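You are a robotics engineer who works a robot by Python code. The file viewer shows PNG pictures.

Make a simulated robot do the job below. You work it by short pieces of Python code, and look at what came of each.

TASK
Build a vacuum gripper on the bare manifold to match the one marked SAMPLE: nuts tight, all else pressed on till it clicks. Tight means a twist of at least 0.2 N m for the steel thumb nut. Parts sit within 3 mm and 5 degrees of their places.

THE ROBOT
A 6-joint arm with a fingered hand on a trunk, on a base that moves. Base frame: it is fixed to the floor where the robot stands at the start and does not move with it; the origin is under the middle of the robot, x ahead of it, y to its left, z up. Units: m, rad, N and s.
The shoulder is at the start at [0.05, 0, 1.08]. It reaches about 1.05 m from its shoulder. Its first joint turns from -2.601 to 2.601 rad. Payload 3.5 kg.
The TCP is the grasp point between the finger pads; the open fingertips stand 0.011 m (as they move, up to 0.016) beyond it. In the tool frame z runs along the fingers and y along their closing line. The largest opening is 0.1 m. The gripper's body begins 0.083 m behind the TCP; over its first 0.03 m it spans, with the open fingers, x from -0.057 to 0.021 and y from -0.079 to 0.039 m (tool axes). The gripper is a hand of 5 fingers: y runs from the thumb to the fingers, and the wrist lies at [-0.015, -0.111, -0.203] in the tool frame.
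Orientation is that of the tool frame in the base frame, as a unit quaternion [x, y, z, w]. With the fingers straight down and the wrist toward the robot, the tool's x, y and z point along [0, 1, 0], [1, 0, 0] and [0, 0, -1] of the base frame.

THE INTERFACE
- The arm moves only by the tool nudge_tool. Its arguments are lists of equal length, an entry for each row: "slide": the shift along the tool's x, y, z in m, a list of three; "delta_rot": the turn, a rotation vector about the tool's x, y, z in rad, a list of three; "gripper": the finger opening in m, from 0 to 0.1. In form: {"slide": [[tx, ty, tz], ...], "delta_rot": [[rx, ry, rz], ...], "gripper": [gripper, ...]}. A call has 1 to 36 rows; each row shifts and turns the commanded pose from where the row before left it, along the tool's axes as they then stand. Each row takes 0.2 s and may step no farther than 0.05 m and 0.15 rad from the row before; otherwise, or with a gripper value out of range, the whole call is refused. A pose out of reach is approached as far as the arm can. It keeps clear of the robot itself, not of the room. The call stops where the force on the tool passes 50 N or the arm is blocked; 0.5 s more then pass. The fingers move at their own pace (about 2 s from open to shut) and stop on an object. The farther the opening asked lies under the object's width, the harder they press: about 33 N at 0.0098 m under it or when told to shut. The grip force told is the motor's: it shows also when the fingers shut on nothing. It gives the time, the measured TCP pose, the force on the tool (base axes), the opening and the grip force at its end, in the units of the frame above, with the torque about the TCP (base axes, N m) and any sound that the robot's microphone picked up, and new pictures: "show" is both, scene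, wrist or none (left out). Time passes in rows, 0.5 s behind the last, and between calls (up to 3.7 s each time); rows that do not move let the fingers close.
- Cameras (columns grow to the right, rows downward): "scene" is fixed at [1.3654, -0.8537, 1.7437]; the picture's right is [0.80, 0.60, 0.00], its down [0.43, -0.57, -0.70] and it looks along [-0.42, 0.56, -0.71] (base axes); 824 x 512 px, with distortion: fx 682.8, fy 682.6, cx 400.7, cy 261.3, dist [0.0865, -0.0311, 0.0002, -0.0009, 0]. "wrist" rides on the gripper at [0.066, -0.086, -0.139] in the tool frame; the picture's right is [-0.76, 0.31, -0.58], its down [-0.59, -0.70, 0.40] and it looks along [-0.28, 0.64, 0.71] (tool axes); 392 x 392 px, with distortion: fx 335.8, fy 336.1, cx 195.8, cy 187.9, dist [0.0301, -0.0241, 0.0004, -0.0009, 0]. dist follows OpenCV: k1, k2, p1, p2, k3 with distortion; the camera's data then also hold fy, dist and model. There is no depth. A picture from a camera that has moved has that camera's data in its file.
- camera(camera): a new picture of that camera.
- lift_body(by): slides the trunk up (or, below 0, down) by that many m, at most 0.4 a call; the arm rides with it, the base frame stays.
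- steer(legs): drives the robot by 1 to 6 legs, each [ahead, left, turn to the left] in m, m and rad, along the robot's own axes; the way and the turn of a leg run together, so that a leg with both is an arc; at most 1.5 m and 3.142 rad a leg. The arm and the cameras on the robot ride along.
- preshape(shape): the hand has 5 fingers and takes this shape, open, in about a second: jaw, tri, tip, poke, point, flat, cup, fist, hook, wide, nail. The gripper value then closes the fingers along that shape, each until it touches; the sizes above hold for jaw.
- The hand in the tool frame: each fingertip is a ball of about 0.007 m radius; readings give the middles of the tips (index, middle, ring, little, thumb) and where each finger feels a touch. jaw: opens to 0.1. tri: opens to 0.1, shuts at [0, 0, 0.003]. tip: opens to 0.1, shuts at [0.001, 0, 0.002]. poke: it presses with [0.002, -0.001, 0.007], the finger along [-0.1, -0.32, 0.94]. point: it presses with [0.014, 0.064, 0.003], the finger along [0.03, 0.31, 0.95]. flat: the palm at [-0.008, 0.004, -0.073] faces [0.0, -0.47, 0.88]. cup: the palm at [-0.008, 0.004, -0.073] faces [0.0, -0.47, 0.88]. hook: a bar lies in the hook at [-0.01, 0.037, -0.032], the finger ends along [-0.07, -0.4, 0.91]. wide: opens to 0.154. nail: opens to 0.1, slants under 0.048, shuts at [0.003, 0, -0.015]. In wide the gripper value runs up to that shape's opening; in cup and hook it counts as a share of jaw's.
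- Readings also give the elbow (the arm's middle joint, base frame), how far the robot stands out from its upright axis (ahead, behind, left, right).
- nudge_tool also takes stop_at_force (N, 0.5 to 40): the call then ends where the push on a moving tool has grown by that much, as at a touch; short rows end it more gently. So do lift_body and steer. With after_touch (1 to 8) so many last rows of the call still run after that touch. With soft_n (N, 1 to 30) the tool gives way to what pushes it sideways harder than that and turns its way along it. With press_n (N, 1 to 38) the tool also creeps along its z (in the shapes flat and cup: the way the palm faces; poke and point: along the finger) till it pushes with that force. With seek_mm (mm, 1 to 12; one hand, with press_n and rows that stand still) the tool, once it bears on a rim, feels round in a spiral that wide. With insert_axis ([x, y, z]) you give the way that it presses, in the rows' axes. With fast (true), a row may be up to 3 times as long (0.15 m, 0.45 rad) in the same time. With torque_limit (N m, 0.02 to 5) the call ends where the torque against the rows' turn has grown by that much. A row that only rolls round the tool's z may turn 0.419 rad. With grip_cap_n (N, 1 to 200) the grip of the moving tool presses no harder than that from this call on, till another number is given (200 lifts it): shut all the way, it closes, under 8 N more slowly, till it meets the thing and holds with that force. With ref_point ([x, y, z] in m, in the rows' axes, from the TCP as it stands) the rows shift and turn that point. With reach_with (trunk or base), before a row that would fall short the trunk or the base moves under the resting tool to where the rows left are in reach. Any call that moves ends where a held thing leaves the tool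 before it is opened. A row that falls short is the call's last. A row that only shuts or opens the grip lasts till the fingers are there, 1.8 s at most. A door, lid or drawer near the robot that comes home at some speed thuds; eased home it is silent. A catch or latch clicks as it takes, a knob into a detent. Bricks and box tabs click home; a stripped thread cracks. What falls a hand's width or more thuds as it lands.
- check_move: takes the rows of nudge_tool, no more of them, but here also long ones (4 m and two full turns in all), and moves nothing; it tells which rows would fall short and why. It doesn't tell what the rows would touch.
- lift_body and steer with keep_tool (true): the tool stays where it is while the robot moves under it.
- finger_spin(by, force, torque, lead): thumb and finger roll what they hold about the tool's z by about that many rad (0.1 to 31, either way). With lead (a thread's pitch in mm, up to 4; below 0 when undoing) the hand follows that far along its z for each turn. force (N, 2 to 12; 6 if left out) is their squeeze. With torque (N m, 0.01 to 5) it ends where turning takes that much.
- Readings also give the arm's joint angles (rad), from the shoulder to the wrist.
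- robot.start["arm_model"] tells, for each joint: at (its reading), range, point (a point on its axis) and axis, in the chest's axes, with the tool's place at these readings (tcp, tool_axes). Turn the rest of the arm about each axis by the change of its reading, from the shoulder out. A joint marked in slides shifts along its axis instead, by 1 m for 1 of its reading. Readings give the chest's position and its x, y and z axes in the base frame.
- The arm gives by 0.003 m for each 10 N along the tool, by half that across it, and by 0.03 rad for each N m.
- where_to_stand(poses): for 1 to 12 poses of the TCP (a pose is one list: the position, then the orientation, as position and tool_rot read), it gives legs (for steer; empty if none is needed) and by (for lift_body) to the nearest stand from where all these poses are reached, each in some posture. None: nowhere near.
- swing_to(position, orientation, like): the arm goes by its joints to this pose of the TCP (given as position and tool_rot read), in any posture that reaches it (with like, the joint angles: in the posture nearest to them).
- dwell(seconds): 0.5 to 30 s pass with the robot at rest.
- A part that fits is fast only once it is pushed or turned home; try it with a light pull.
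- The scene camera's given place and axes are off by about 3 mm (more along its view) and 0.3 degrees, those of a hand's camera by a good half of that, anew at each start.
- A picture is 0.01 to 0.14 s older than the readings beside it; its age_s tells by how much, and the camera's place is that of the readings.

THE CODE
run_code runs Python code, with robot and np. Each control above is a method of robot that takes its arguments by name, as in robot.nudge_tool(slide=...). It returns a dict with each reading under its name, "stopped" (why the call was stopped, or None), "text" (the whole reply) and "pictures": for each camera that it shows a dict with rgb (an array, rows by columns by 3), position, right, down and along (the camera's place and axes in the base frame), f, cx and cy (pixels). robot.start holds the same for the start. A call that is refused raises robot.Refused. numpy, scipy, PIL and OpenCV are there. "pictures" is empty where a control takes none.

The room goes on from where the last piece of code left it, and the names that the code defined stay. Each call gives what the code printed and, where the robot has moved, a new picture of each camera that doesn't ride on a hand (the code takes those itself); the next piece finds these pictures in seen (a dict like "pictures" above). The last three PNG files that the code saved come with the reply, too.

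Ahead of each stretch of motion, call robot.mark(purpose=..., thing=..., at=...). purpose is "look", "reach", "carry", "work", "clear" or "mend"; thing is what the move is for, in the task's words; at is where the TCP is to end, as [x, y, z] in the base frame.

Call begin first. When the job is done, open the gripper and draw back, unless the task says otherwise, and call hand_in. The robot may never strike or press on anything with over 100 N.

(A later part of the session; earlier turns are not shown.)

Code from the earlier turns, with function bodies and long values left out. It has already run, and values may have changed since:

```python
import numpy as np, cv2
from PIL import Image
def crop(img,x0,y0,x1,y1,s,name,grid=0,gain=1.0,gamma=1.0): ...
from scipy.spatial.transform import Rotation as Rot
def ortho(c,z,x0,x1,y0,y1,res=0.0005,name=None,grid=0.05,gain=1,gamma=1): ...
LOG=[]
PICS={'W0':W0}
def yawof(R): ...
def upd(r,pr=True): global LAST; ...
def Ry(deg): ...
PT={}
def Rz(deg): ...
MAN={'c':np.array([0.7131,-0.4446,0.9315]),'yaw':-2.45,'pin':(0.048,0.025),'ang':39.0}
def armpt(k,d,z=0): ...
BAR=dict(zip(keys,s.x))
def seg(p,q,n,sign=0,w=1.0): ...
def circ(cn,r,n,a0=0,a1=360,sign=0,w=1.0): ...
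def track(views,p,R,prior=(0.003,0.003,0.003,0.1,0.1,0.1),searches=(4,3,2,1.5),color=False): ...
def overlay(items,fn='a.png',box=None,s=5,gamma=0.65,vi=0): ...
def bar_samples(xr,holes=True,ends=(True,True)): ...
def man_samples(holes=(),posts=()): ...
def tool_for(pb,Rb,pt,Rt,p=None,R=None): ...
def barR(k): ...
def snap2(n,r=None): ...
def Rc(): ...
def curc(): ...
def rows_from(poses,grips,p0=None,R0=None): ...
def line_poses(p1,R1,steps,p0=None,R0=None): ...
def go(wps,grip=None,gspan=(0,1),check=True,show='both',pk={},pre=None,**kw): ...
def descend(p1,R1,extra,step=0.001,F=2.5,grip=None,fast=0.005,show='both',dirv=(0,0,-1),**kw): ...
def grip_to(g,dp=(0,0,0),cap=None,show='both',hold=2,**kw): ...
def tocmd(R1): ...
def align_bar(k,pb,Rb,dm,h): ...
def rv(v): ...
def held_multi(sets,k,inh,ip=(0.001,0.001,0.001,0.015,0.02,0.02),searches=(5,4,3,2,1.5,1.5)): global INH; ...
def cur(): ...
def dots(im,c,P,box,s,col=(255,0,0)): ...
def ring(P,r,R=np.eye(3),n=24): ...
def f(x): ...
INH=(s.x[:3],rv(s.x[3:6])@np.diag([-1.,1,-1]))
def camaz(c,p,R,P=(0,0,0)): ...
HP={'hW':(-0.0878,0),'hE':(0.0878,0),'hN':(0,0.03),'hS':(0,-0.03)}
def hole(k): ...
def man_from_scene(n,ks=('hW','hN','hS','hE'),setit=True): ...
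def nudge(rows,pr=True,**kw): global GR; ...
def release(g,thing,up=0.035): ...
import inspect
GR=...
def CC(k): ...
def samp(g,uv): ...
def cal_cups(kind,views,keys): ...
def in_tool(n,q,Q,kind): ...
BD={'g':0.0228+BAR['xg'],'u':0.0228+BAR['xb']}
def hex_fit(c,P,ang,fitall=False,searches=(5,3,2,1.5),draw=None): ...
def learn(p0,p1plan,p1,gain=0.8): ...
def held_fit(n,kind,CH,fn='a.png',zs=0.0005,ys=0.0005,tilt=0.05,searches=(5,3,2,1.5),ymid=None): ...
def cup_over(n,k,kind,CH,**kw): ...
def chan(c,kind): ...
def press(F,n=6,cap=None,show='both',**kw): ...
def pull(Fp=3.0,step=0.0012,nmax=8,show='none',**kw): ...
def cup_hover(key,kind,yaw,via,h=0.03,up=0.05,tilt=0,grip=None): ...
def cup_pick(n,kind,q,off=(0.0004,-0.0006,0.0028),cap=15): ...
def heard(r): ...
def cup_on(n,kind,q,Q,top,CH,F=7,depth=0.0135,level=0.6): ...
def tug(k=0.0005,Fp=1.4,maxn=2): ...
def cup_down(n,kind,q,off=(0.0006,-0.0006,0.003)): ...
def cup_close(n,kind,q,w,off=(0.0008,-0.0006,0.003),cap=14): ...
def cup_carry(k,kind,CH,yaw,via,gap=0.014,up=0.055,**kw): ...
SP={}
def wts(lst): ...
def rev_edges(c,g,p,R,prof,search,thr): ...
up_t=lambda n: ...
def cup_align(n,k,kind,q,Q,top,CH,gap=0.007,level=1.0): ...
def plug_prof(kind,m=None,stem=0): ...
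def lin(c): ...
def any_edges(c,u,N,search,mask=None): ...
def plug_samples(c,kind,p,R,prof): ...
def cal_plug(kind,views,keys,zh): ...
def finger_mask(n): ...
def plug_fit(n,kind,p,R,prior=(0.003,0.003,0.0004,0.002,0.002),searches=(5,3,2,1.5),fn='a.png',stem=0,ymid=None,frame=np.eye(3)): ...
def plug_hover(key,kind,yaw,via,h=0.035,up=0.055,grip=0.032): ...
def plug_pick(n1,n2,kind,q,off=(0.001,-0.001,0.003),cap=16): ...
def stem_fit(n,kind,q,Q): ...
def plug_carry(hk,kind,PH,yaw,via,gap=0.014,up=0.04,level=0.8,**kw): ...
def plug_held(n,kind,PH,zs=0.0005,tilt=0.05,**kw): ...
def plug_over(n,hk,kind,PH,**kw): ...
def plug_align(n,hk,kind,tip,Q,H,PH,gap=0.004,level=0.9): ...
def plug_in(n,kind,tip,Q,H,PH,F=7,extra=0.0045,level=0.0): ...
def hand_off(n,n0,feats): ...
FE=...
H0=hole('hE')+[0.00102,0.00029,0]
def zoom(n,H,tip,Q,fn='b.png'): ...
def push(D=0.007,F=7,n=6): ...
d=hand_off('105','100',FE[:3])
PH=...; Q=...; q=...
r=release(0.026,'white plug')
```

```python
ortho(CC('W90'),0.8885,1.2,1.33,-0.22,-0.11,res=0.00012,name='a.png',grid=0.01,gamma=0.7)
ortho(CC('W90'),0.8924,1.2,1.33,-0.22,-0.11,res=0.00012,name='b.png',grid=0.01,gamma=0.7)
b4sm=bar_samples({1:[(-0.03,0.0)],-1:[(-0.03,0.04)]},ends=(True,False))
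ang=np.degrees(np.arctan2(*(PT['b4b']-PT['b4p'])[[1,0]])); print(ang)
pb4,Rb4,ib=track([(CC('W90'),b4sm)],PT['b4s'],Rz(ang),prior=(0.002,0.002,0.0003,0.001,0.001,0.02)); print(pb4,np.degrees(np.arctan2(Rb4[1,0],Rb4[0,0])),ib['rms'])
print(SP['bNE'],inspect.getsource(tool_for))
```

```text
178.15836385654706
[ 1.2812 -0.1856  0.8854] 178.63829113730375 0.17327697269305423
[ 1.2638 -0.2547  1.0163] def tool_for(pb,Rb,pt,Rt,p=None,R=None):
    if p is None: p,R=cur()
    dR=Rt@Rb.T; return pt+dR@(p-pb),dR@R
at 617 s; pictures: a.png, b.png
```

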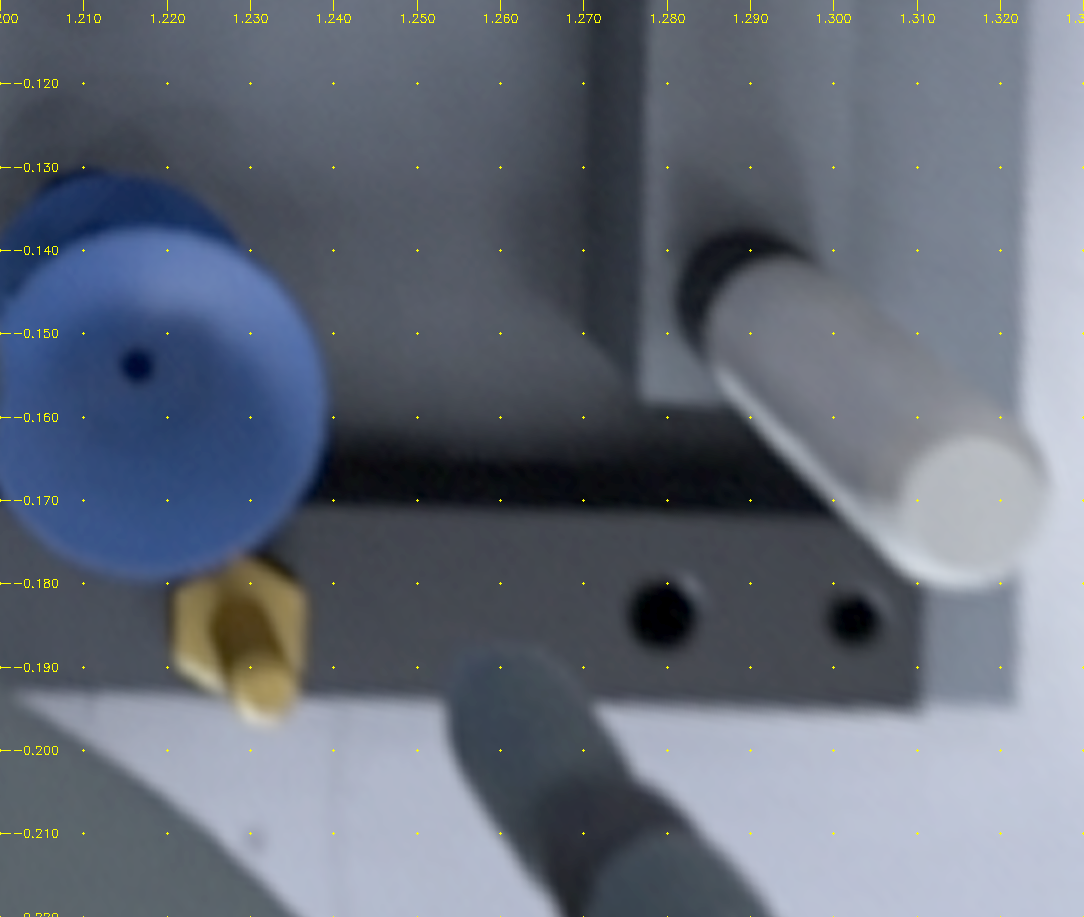

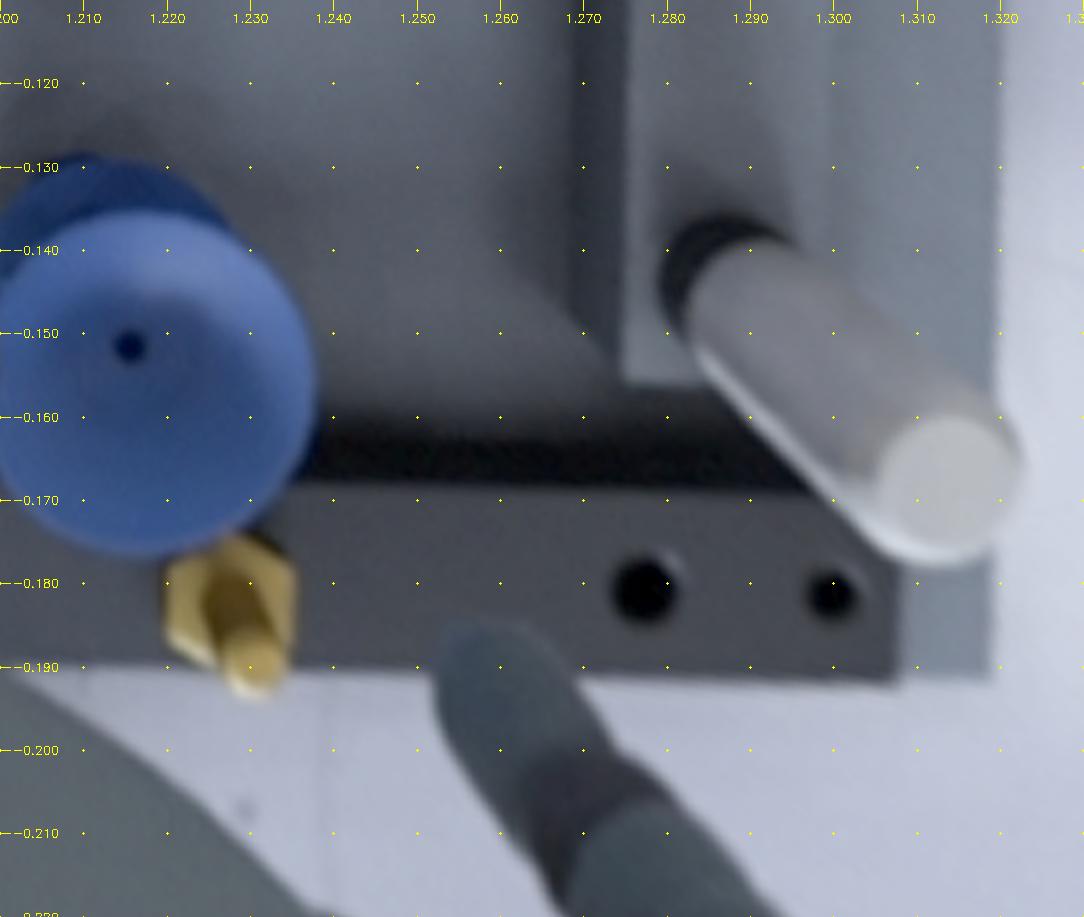

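```python
B4=np.array([1.2805,-0.1836,0.8885]); RB4=Rz(178.5); XG=0.023; PG=B4+RB4@[XG,0,0]; PG[2]=0.8917
robot.mark(purpose='reach',thing='black bar',at=[float(v) for v in PG])
p,R=curc(); Rg=tocmd(Ry(-91.5))
r=go([(p+[0,0,0.05],R),((0.83,-0.41,1.06),Rg)],pk=dict(vstart=0.008,vend=0.012,acc=0.013),show='none')
r=robot.preshape(shape='tri'); upd(r,pr=False); GR=0.1
p0=cur()[0]; Rg=tocmd(Ry(-91.5)); pp=PG+[0,0.004,0.032]
r=go([((0.95,-0.29,1.08),Rg),((1.10,-0.17,1.07),Rg),((1.24,-0.145,1.0),Rg),(PG+[0,0.014,0.06],Rg),(pp,Rg)],grip=0.038,gspan=(0,0.6),pk=dict(vstart=0.014,vend=0.006,acc=0.013))
snap2('106',r); learn(p0,pp,cur()[0],gain=0.5); man_from_scene('106',('hW','hN','hS'))
crop(PICS['W106']['rgb'],0,0,392,392,3,'a.png',20,gamma=0.7); crop(PICS['S106']['rgb'],540,250,720,430,5,'b.png',20,gamma=0.8);
```

```text
t 618.8 p [ 0.8313 -0.4107  1.0607] yaw -91.26 zaxis [ 0.     0.002 -1.   ] F [0.2, 0.1, -0.6] M [0.02, -0.04, 0.02] open 0.0255 g 0.0 stopped None
    fingertips: [[0.0006, 0.02, 0.004], [-0.0085, -0.0123, -0.0316], [-0.0234, -0.0172, -0.0407], [-0.0332, -0.0158, -0.0488], [-0.0007, -0.0209, 0.0033]]
    joint angles: [-0.079, 1.648, 0.0, 0.243, -0.079, -1.005, 0.131]
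    joints allow a turn about the tool's z of: [1.222, -1.222]
t 623.5 p [ 1.2554 -0.1787  0.9224] yaw -91.83 zaxis [ 0.002 -0.    -1.   ] F [-1.0, 0.0, -0.4] M [0.0, -0.01, 0.01] open 0.0392 g 0.1 stopped None
    fingertips: [[0.0086, 0.0259, 0.0039], [-0.0084, 0.0261, 0.003], [-0.0245, -0.0164, -0.042], [-0.0332, -0.0158, -0.0488], [-0.0001, -0.027, 0.0034]]
    joint angles: [-0.777, 1.454, 0.0, 0.216, -0.531, -1.042, 0.997]
    joints allow a turn about the tool's z of: [1.047, -2.269]
tilt estimate mended by [-0.0005  0.0014  0.0007]
manifold [ 0.7041 -0.4464 -3.8253] moved [-0.1 -0.1] -0.08 res [-0.1  0.   0.  -0.2  0.1  0.2]
at 624 s; pictures: scene, a.png, b.png
```

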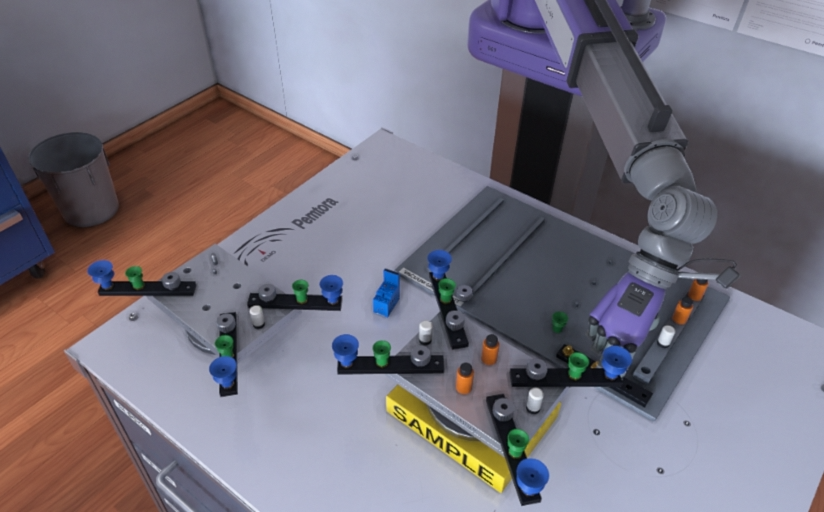

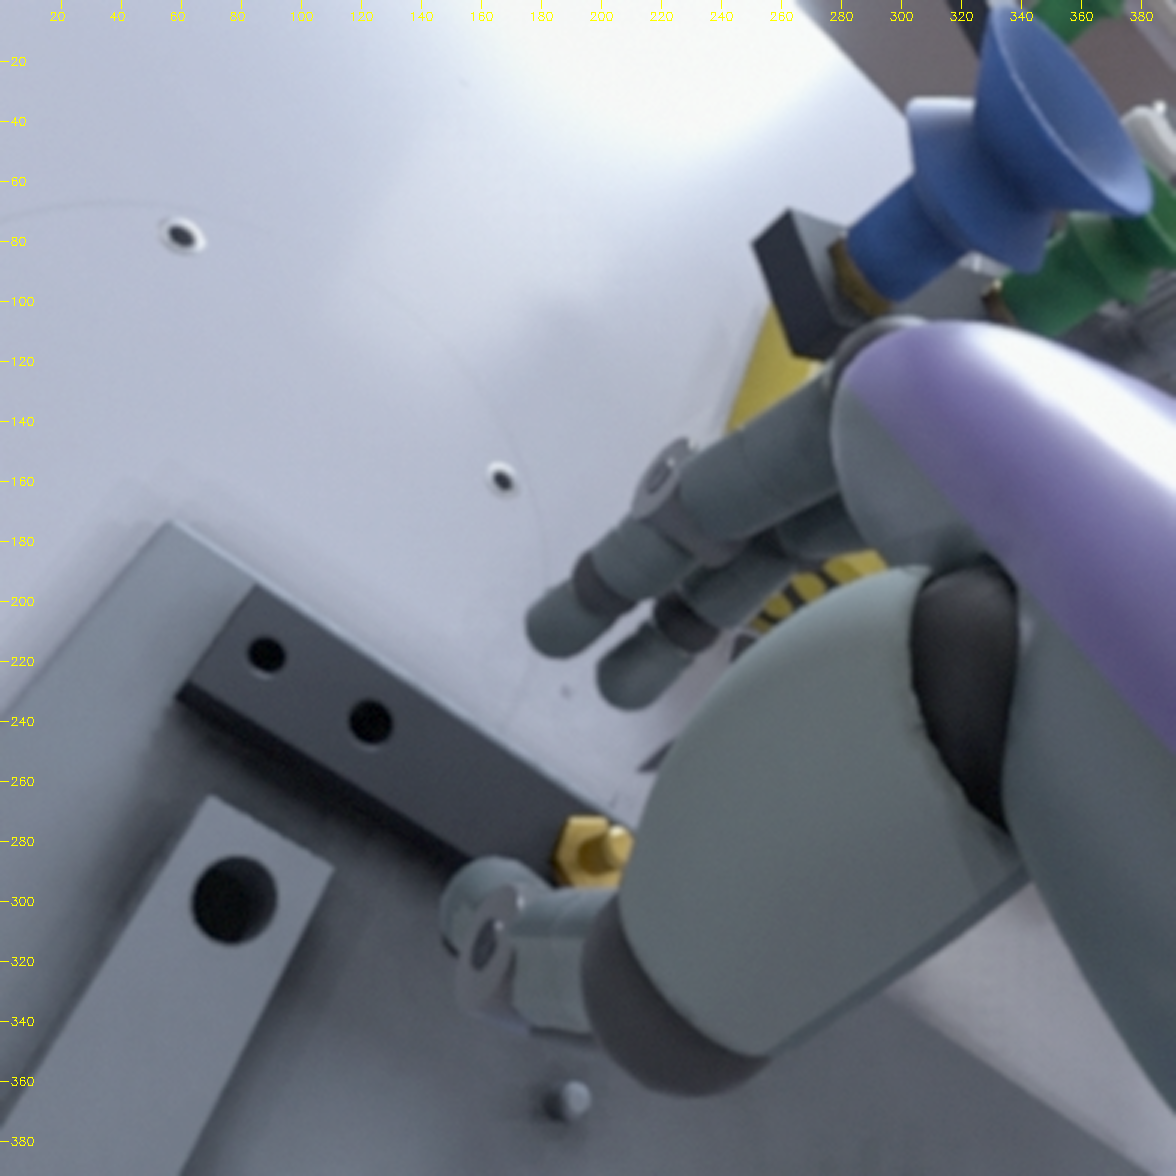

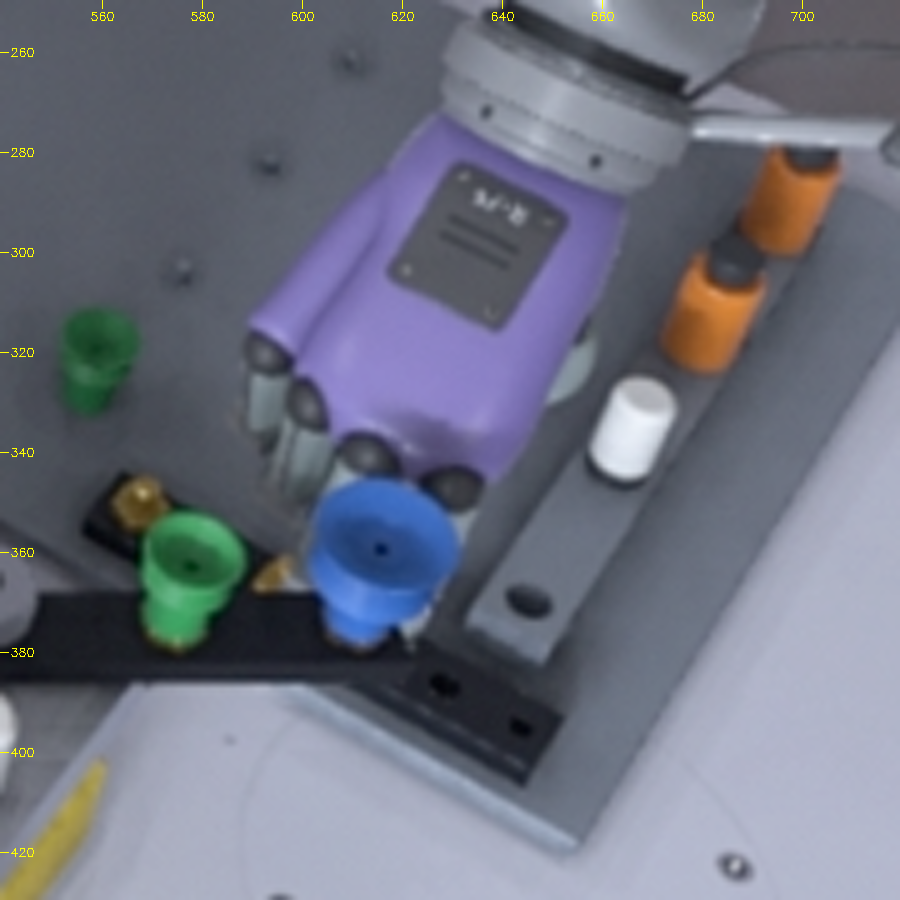

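```python
b4sm=bar_samples({1:[(-0.03,0.04)],-1:[(-0.03,0.012)]},ends=(True,False))
o=track([(CC('W106'),b4sm)],B4,RB4,prior=(0.002,0.002,0.00015,0.001,0.001,0.02)); pb4,Rb4,ib=o; ang=np.degrees(np.arctan2(Rb4[1,0],Rb4[0,0])); print(pb4,ang,ib['rms']); overlay([o],'a.png')
Rg=tocmd(Ry(ang-270)); PG=pb4+Rb4@[XG,0,0]; PG[2]=0.8935; PG-=Ry(ang-270)@[0,-0.0005,0]
print(PG,cur()[0])
```

```text
[ 1.2802 -0.1838  0.8864] 178.7162485573057 0.13151872341430493
[ 1.2572 -0.1838  0.8935] [ 1.2559 -0.1789  0.9223]
at 624 s; pictures: a.png
```

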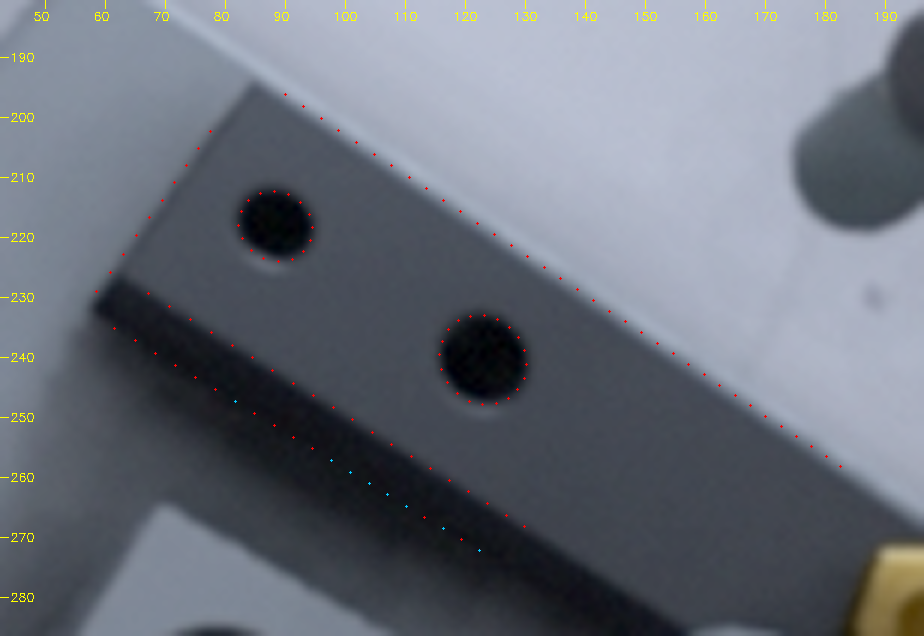

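```python
PG=np.array([1.2573,-0.1832,0.8935])
r=descend(PG,Rg,0.005,step=0.00125,F=2.5,fast=0.005,show='wrist')
snap2('107',r); crop(PICS['W107']['rgb'],20,130,270,340,4,'a.png',20,gamma=0.7);
```

```text
t 626.3 p [ 1.2584 -0.1825  0.8922] yaw -91.49 zaxis [ 0.006  -0.0001 -1.    ] F [-0.9, -0.1, 3.2] M [0.1, -0.04, 0.0] open 0.0378 g 0.1 stopped stopped in row 10: the force on the tool changed by as much as was asked; the commanded pose now lies on the row's line, as far along as the tool got
    fingertips: [[0.0086, 0.0259, 0.0039], [-0.0084, 0.0261, 0.003], [-0.0245, -0.0164, -0.042], [-0.0332, -0.0158, -0.0488], [-0.0001, -0.027, 0.0034]]
    touch: [-, -, -, -, [0.004, -0.03, 0.0132]]
    joint angles: [-0.775, 1.41, 0.0, 0.223, -0.538, -1.0, 1.009]
    joints allow a turn about the tool's z of: [1.047, -2.269]
    stopped in row 10: the force on the tool changed by as much as was asked; the commanded pose now lies on the row's line, as far along as the tool got
at 626 s; pictures: scene, a.png
```

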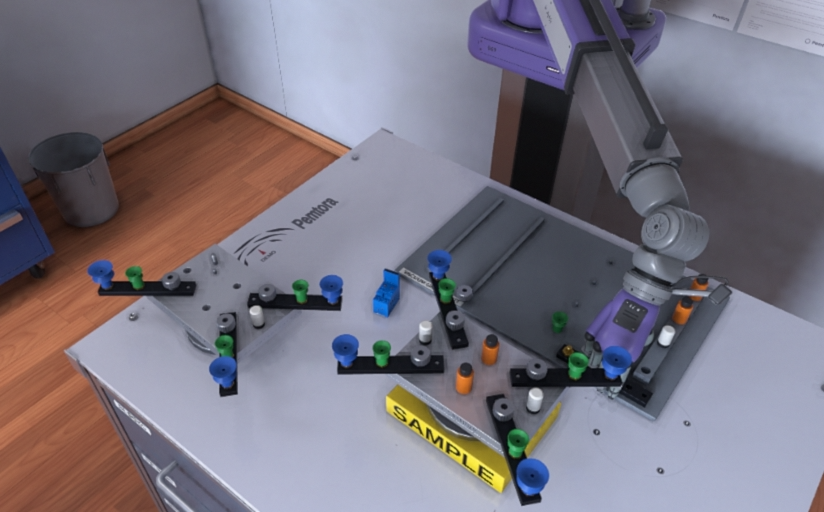

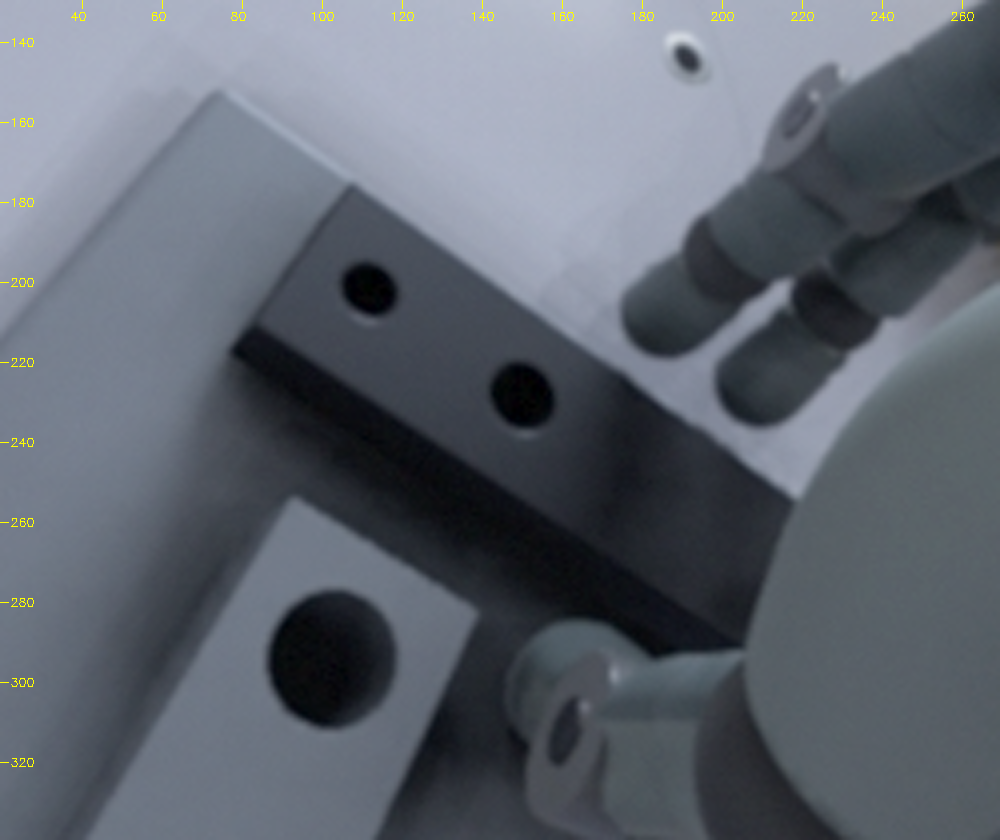

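```python
r=grip_to(0.0,(0,0,0.0003),cap=22,hold=5,show='none')
p0,R0=curc(); robot.mark(purpose='carry',thing='black bar',at=[float(v) for v in armpt('NW',0.0228+XG,0.0135)])
if r['grasp_force']>8 and r['opening']>0.012:
    poses=[(p0+[0,y,z],R0) for y,z in ((0,0.002),(0,0.007),(0,0.015),(0.002,0.024),(0.004,0.031))]
    r=nudge(rows_from(poses,[0]*5),show='both'); snap2('108',r)
    p,R=PICS['W108']['tcp'],PICS['W108']['Rt']; P7=PICS['W107']
    INH=(P7['Rt'].T@(np.array([1.2805,-0.1828,0.8885])-P7['tcp']),P7['Rt'].T@Rb4); print(INH)
    hsm=bar_samples({1:[(-0.03,0.006),(0.036,0.045)],-1:[(-0.03,0.008)]},ends=(True,False))
    o=track([(CC('W108'),hsm)],p+R@INH[0],R@INH[1],prior=(0.002,0.002,0.0005,0.04,0.04,0.04),searches=(6,4,3,2,1.5)); pb,Rb,ib=o
    print(np.round(R.T@(pb-p)*1000,1),np.round(np.degrees(Rot.from_matrix((R@INH[1]).T@Rb).as_rotvec()),2),ib['rms'],ib['sd']); overlay([o],'a.png',box=(60,160,240,310),s=6)
```

```text
t 629.8 p [ 1.2587 -0.1836  0.891 ] yaw -91.49 zaxis [ 0.006  -0.0001 -1.    ] F [-0.4, -0.5, 3.0] M [0.0, -0.03, 0.0] open 0.0155 g 21.8 stopped None
    mean force: [0.16, -0.25, 1.32]
    fingertips: [[0.0091, 0.015, 0.0041], [-0.008, 0.0165, 0.0034], [-0.0233, -0.0208, -0.0552], [-0.0317, -0.0168, -0.0639], [-0.0002, -0.0181, 0.0018]]
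    touch: [[0.0083, 0.0108, 0.0038], [-0.0094, 0.0111, 0.0035], -, -, [0.0005, -0.0147, 0.0034]]
    joint angles: [-0.775, 1.408, 0.0, 0.223, -0.539, -0.998, 1.012]
    joints allow a turn about the tool's z of: [1.047, -2.269]
t 631.3 p [ 1.2582 -0.1792  0.9208] yaw -91.03 zaxis [-0.0021 -0.006  -1.    ] F [0.5, 0.1, -1.8] M [-0.01, -0.04, 0.0] open 0.0154 g 22.3 stopped None
    fingertips: [[0.0091, 0.015, 0.0041], [-0.008, 0.0165, 0.0034], [-0.0233, -0.0208, -0.0552], [-0.0317, -0.0168, -0.0639], [0.0005, -0.0183, 0.0027]]
    touch: [[0.0081, 0.0109, 0.0037], [-0.0097, 0.011, 0.0028], -, -, [-0.0001, -0.0129, 0.0028]]
    joint angles: [-0.778, 1.45, 0.0, 0.216, -0.532, -1.033, 0.984]
    joints allow a turn about the tool's z of: [1.047, -2.269]
(array([0.0219, 0.0001, 0.0029]), array([[-1.    ,  0.0031,  0.0042],
       [ 0.0031,  1.    , -0.0007],
       [-0.0042, -0.0007, -1.    ]]))
[22.1  0.1  6.1] [-1.13 -0.47  0.7 ] 0.12793720716170753 [0.0001 0.0003 0.0005 0.0073 0.0147 0.009 ]
at 631 s; pictures: scene, a.png
```

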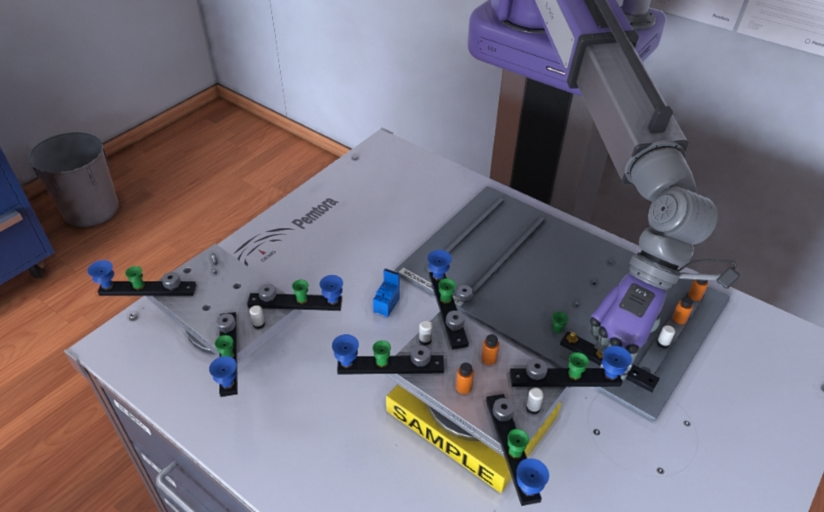

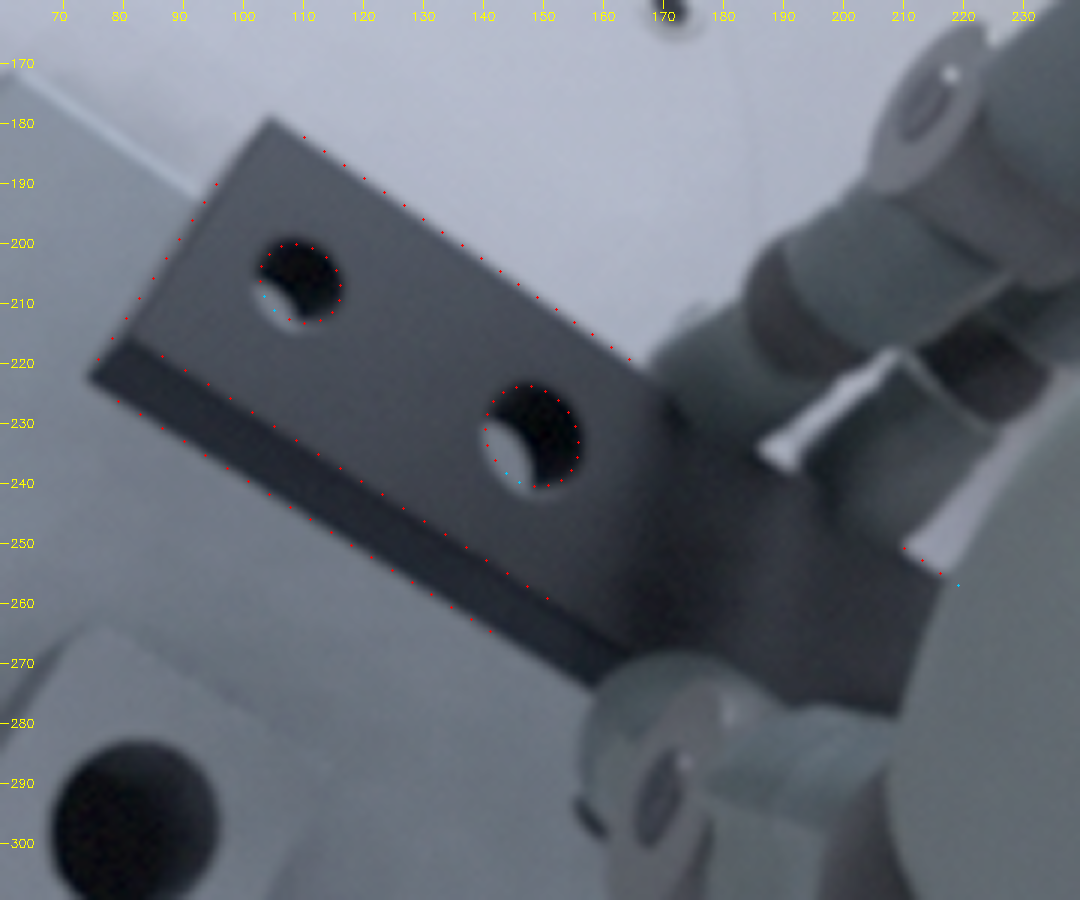

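```python
MAN['ang']=39.7; BD['u']=0.0228+0.1002
INH=(np.array([0.0232,-0.0012,0.0026]),R.T@Rb@rv([0.019,0.004,0]))
Rt=barR('NW'); R1=Rt@INH[1].T; h=0.032; p1=armpt('NW',0.0228,h+0.01)-R1@INH[0]; R1c=tocmd(R1); R0=Rc(); p0=cur()[0]; print(p1,yawof(R1),R1[:,2])
r=go([((1.252,-0.155,0.975),R0),((1.19,-0.145,1.055),R0),((1.03,-0.19,1.08),tocmd(Ry(-100))),((0.83,-0.30,1.06),tocmd(Ry(-118))),(p1+[0.035,0.015,0.045],R1c),(p1+[0,0,0.015],R1c),(p1,R1c)],pk=dict(vstart=0.008,vend=0.005,acc=0.011,vmax=0.042))
snap2('109',r); learn(p0,p1,cur()[0],gain=0.6)
c=CC('W109'); box=(0,60,300,392); im=crop(c['rgb'],*box,3,'a.png',20,gamma=0.7)
for P,rr in [(armpt('NW',0.0228),0.004),(armpt('NW',0),0.003),(hole('hW'),0.0064),(hole('hN'),0.0064),(hole('hS'),0.0064)]: dots(im,c,ring(P,rr),box,3)
Image.fromarray(im).save('a.png'); crop(PICS['S109']['rgb'],140,180,280,320,7,'b.png',20,gamma=0.8);
```

```text
[ 0.6235 -0.3866  0.9765] -134.40510138368356 [ 0.006  -0.0059 -1.    ]
t 637.0 p [ 0.623  -0.3865  0.9768] yaw -134.41 zaxis [ 0.0059 -0.0067 -1.    ] F [-1.0, 0.7, 0.1] M [-0.01, -0.01, -0.02] open 0.0154 g 22.1 stopped None
    fingertips: [[0.0091, 0.015, 0.0041], [-0.0073, 0.0145, 0.0025], [-0.0233, -0.0208, -0.0552], [-0.0317, -0.0168, -0.0639], [-0.0002, -0.0178, 0.0017]]
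    touch: [[0.0083, 0.0113, 0.0039], [-0.0083, 0.0101, 0.0031], -, -, [0.0, -0.0134, 0.0026]]
    joint angles: [0.099, 1.532, 0.0, 0.239, -0.447, -1.044, 0.819]
    joints allow a turn about the tool's z of: [0.873, -1.92]
tilt estimate mended by [-0.0002  0.0003 -0.0009]
at 637 s; pictures: scene, a.png, b.png
```

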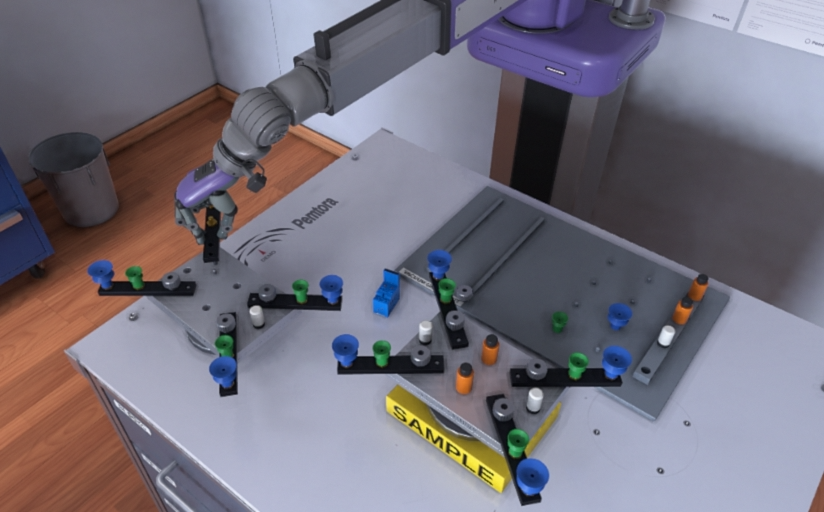

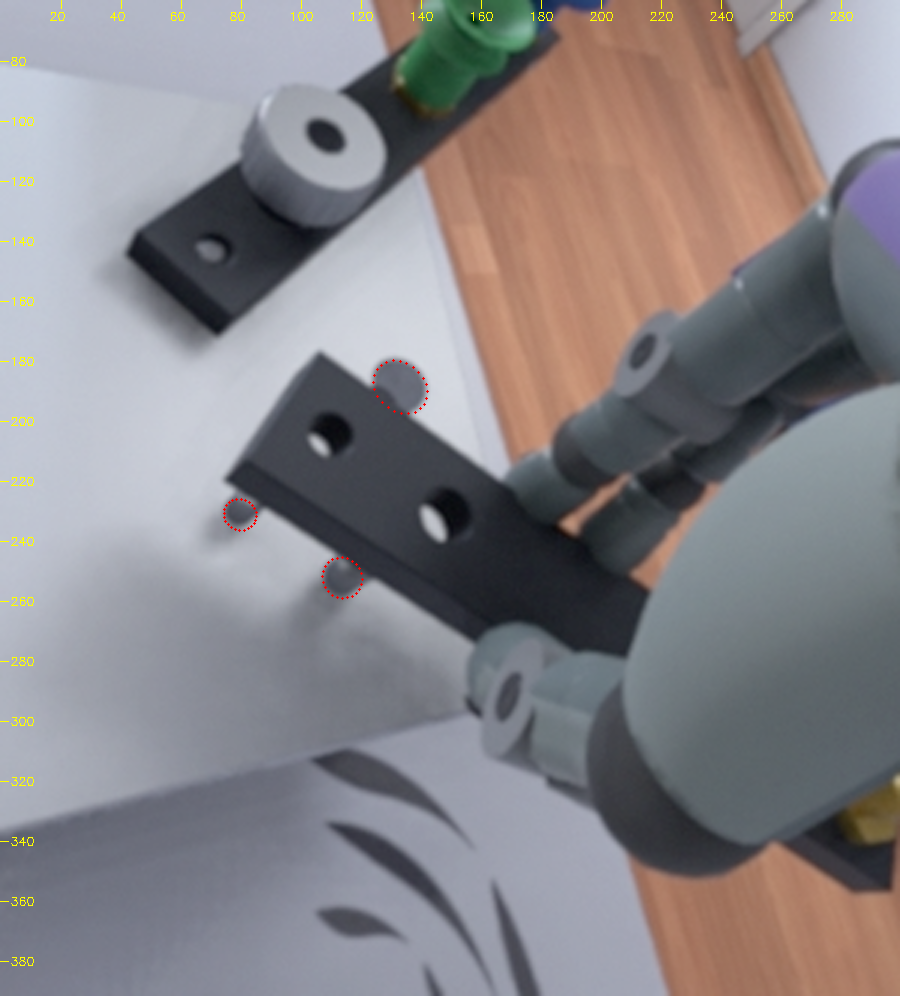

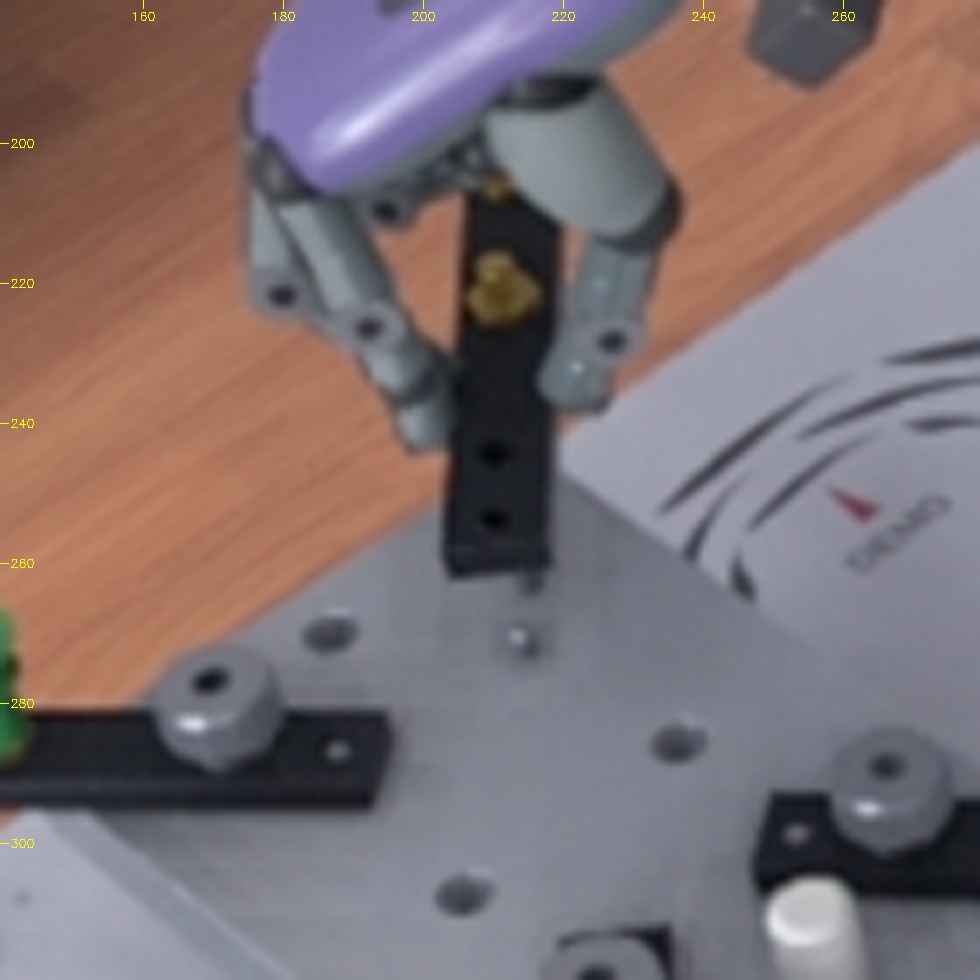

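```python
def wsmN(c,p,R):
    sm=bar_samples({1:[(-0.03,-0.024),(-0.008,0.005)],-1:[(-0.03,-0.003)]},holes=False,ends=(True,False))(c,p,R)
    a=camaz(c,p,R); sm+=circ((0,0,0),0.0044,12,a+90,a+270,sign=1)+circ((-BAR['dp'],0,0),0.0034,10,a+90,a+270,sign=1)
    w=BAR['w']/2; sm+=seg((0.094,-w,-BAR['t']),(0.111,-w,-BAR['t']),8)
    return sm
def ssmN(c,p,R):
    w=BAR['w']/2-0.0003; v=R.T@(c['position']-p); sm=[]
    for sy in (1,-1):
        z=-BAR['t'] if sy*v[1]>w else 0; sm+=seg((-0.03,sy*w,z),(0.0,sy*w,z),12)+seg((0.05,sy*w,z),(0.075,sy*w,z),10)
    return sm+seg((-BAR['a']+0.0003,-w+.002,-BAR['t']),(-BAR['a']+0.0003,w-.002,-BAR['t']),14)
def mNW(c,p,R):
    a=camaz(c,p,R,(*HP['hW'],0)); sm=circ((*HP['hW'],0),0.0064,20,a+70,a+290,sign=1)+man_samples([],['NWs','NWp'])(c,p,R)
    return sm+seg((-0.06,0.07,0),(-0.035,0.07,0),12,w=0.6)
pb,Rb,dm=held_multi([dict(n='109',w=wsmN,s=ssmN,m=mNW)],'NW',INH,ip=(0.001,0.001,0.0008,0.015,0.02,0.02))
```

```text
hand offsets [-0.1  0.5  0.2] in hand [23.  -1.2  2.3] change [-0.2  0.  -0.3] [0.  0.9 0.7] sd [ 0.3  0.3  0.6 13.5 15.   7.4]
stud hole bottom - post foot (along,across,up) mm [ 1.29 -0.94 32.96]
pin hole bottom - post foot (along,across,up) mm [ 1.1  -0.7  33.35]
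rot err deg [ 0.02  0.98 -0.59]
at 637 s; pictures: a.png, b.png
```

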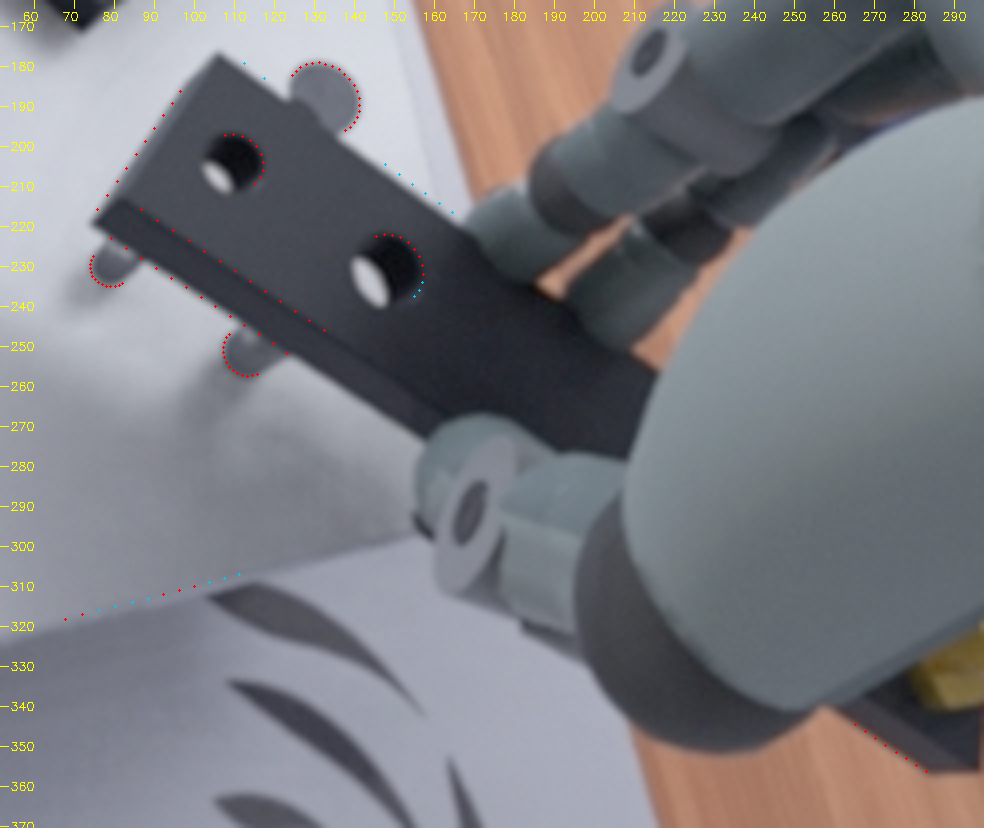

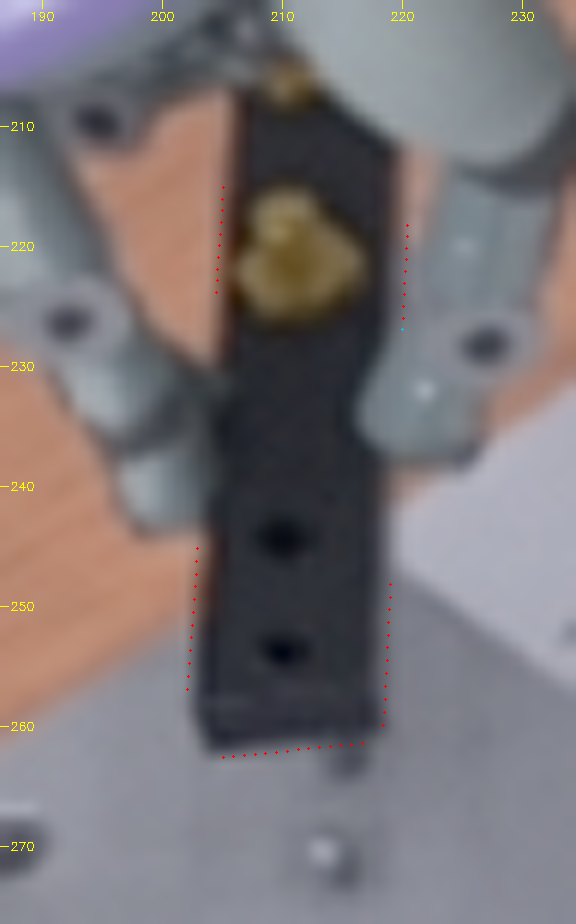

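```python
p1,R1=align_bar('NW',pb,Rb,dm,0.0255); p1=p1+barR('NW')@[0,0.0002,0]
r=nudge(rows_from(line_poses(p1,R1,[1,1.2,0.8,0.4]),[0]*4),show='both'); snap2('110',r)
pb,Rb,dm=held_multi([dict(n='109',w=wsmN,s=ssmN,m=mNW),dict(n='110',w=wsmN,s=ssmN,m=mNW)],'NW',INH,ip=(0.0006,0.0006,0.0006,0.015,0.015,0.015))
```

```text
t 638.2 p [ 0.6256 -0.3882  0.9688] yaw -133.94 zaxis [-0.0044  0.0104 -0.9999] F [0.1, 0.0, -1.1] M [0.0, -0.02, 0.03] open 0.0154 g 21.8 stopped None
    fingertips: [[0.0091, 0.015, 0.0041], [-0.0073, 0.0145, 0.0025], [-0.0233, -0.0208, -0.0552], [-0.0317, -0.0168, -0.0639], [-0.0002, -0.0178, 0.0017]]
    touch: [[0.0083, 0.0109, 0.0041], [-0.0075, 0.0107, 0.0032], -, -, [0.0001, -0.0129, 0.003]]
    joint angles: [0.096, 1.522, 0.0, 0.243, -0.456, -1.047, 0.81]
    joints allow a turn about the tool's z of: [0.873, -1.92]
hand offsets [-0.1  0.5  0.2 -0.  -0.   0.2] in hand [22.9 -1.2  2.1] change [-0.1 -0.1 -0.2] [ 0.   0.5 -0.2] sd [ 0.2  0.2  0.4 12.3 10.8  5.3]
stud hole bottom - post foot (along,across,up) mm [-1.03 -0.36 24.33]
pin hole bottom - post foot (along,across,up) mm [-1.23 -0.37 24.47]
rot err deg [-0.3   0.35  0.04]
at 638 s; pictures: scene, a.png, b.png
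```

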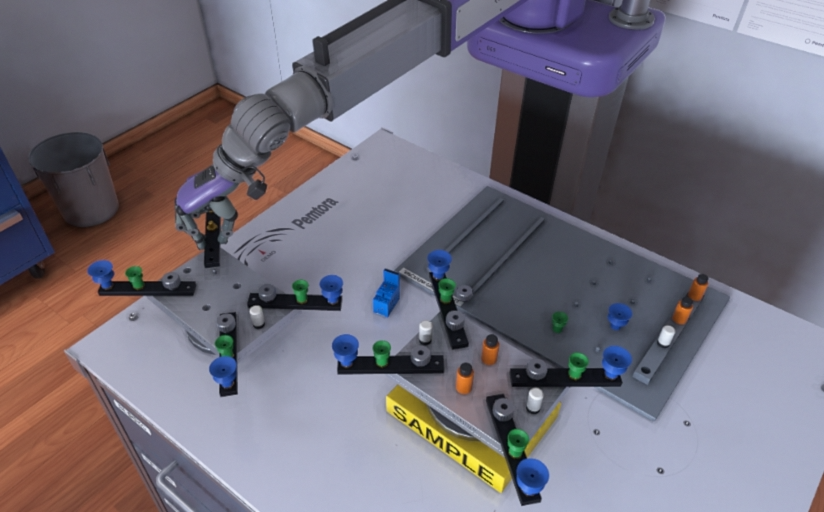

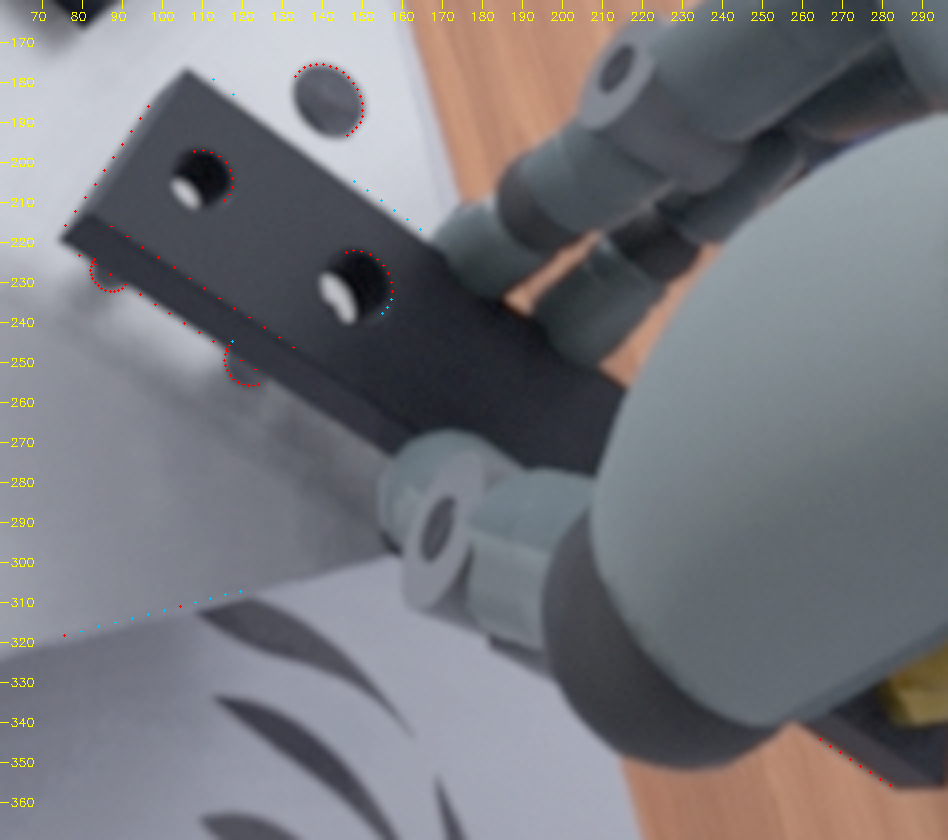

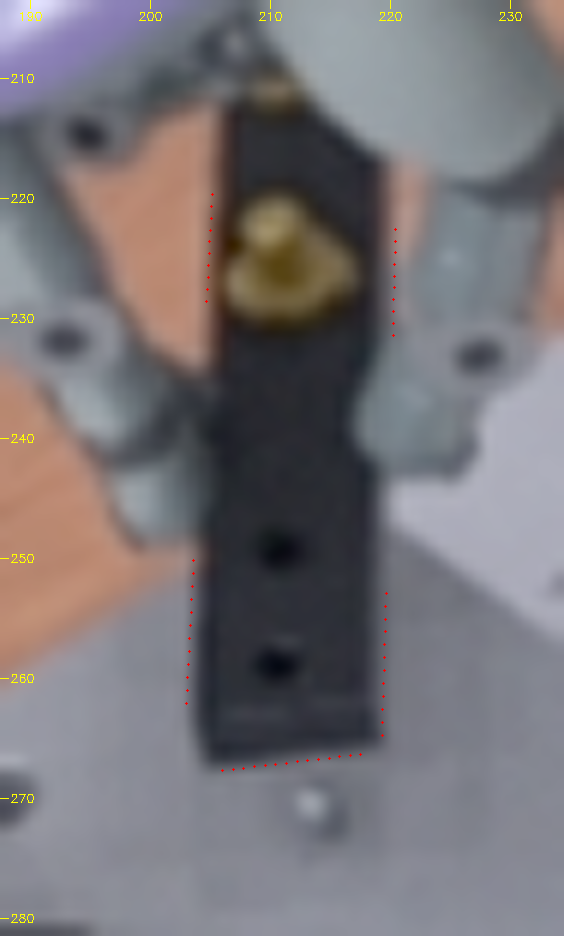

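```python
p,R0=curc(); dxy=barR('NW')@[0.0007,0.0003,0]
poses=[(p+dxy,R0)]+[(p+dxy-[0,0,z],R0) for z in (0.0007,0.0014,0.0022,0.003,0.004,0.005,0.006)]
r=nudge(rows_from(poses,[0]*len(poses)),stop_at_force=2.0,show='both'); snap2('111',r)
def mNW2(c,p,R): return circ((*HP['hW'],0),0.0064,30,sign=1)+seg((-0.105,-0.02,0),(-0.105,0.01,0),10,w=0.4)
pb,Rb,dm=held_multi([dict(n='111',w=wsmN,s=ssmN,m=mNW2)],'NW',INH,ip=(0.0006,0.0006,0.0006,0.015,0.03,0.015))
```

```text
t 640.2 p [ 0.6229 -0.3882  0.965 ] yaw -133.94 zaxis [-0.0044  0.0104 -0.9999] F [0.0, 0.6, -1.1] M [0.01, -0.01, -0.02] open 0.0154 g 21.8 stopped None
    fingertips: [[0.0091, 0.015, 0.0041], [-0.0073, 0.0145, 0.0025], [-0.0233, -0.0208, -0.0552], [-0.0317, -0.0168, -0.0639], [-0.0002, -0.0178, 0.0017]]
    touch: [[0.0071, 0.011, 0.0048], [-0.0079, 0.0109, 0.0032], -, -, [0.0002, -0.0129, 0.0033]]
    joint angles: [0.098, 1.515, 0.0, 0.244, -0.457, -1.04, 0.812]
    joints allow a turn about the tool's z of: [0.873, -1.92]
hand offsets [-0.2  0.3 -0.1] in hand [22.9 -1.2  2.2] change [0.  0.  0.1] [ 0.   0.2 -0.2] sd [ 0.2  0.3  0.5 13.4 16.5  7.8]
stud hole bottom - post foot (along,across,up) mm [ 0.11  0.51 19.48]
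pin hole bottom - post foot (along,across,up) mm [-0.09  0.42 19.71]
rot err deg [-0.38  0.58  0.22]
at 640 s; pictures: scene, a.png, b.png
```

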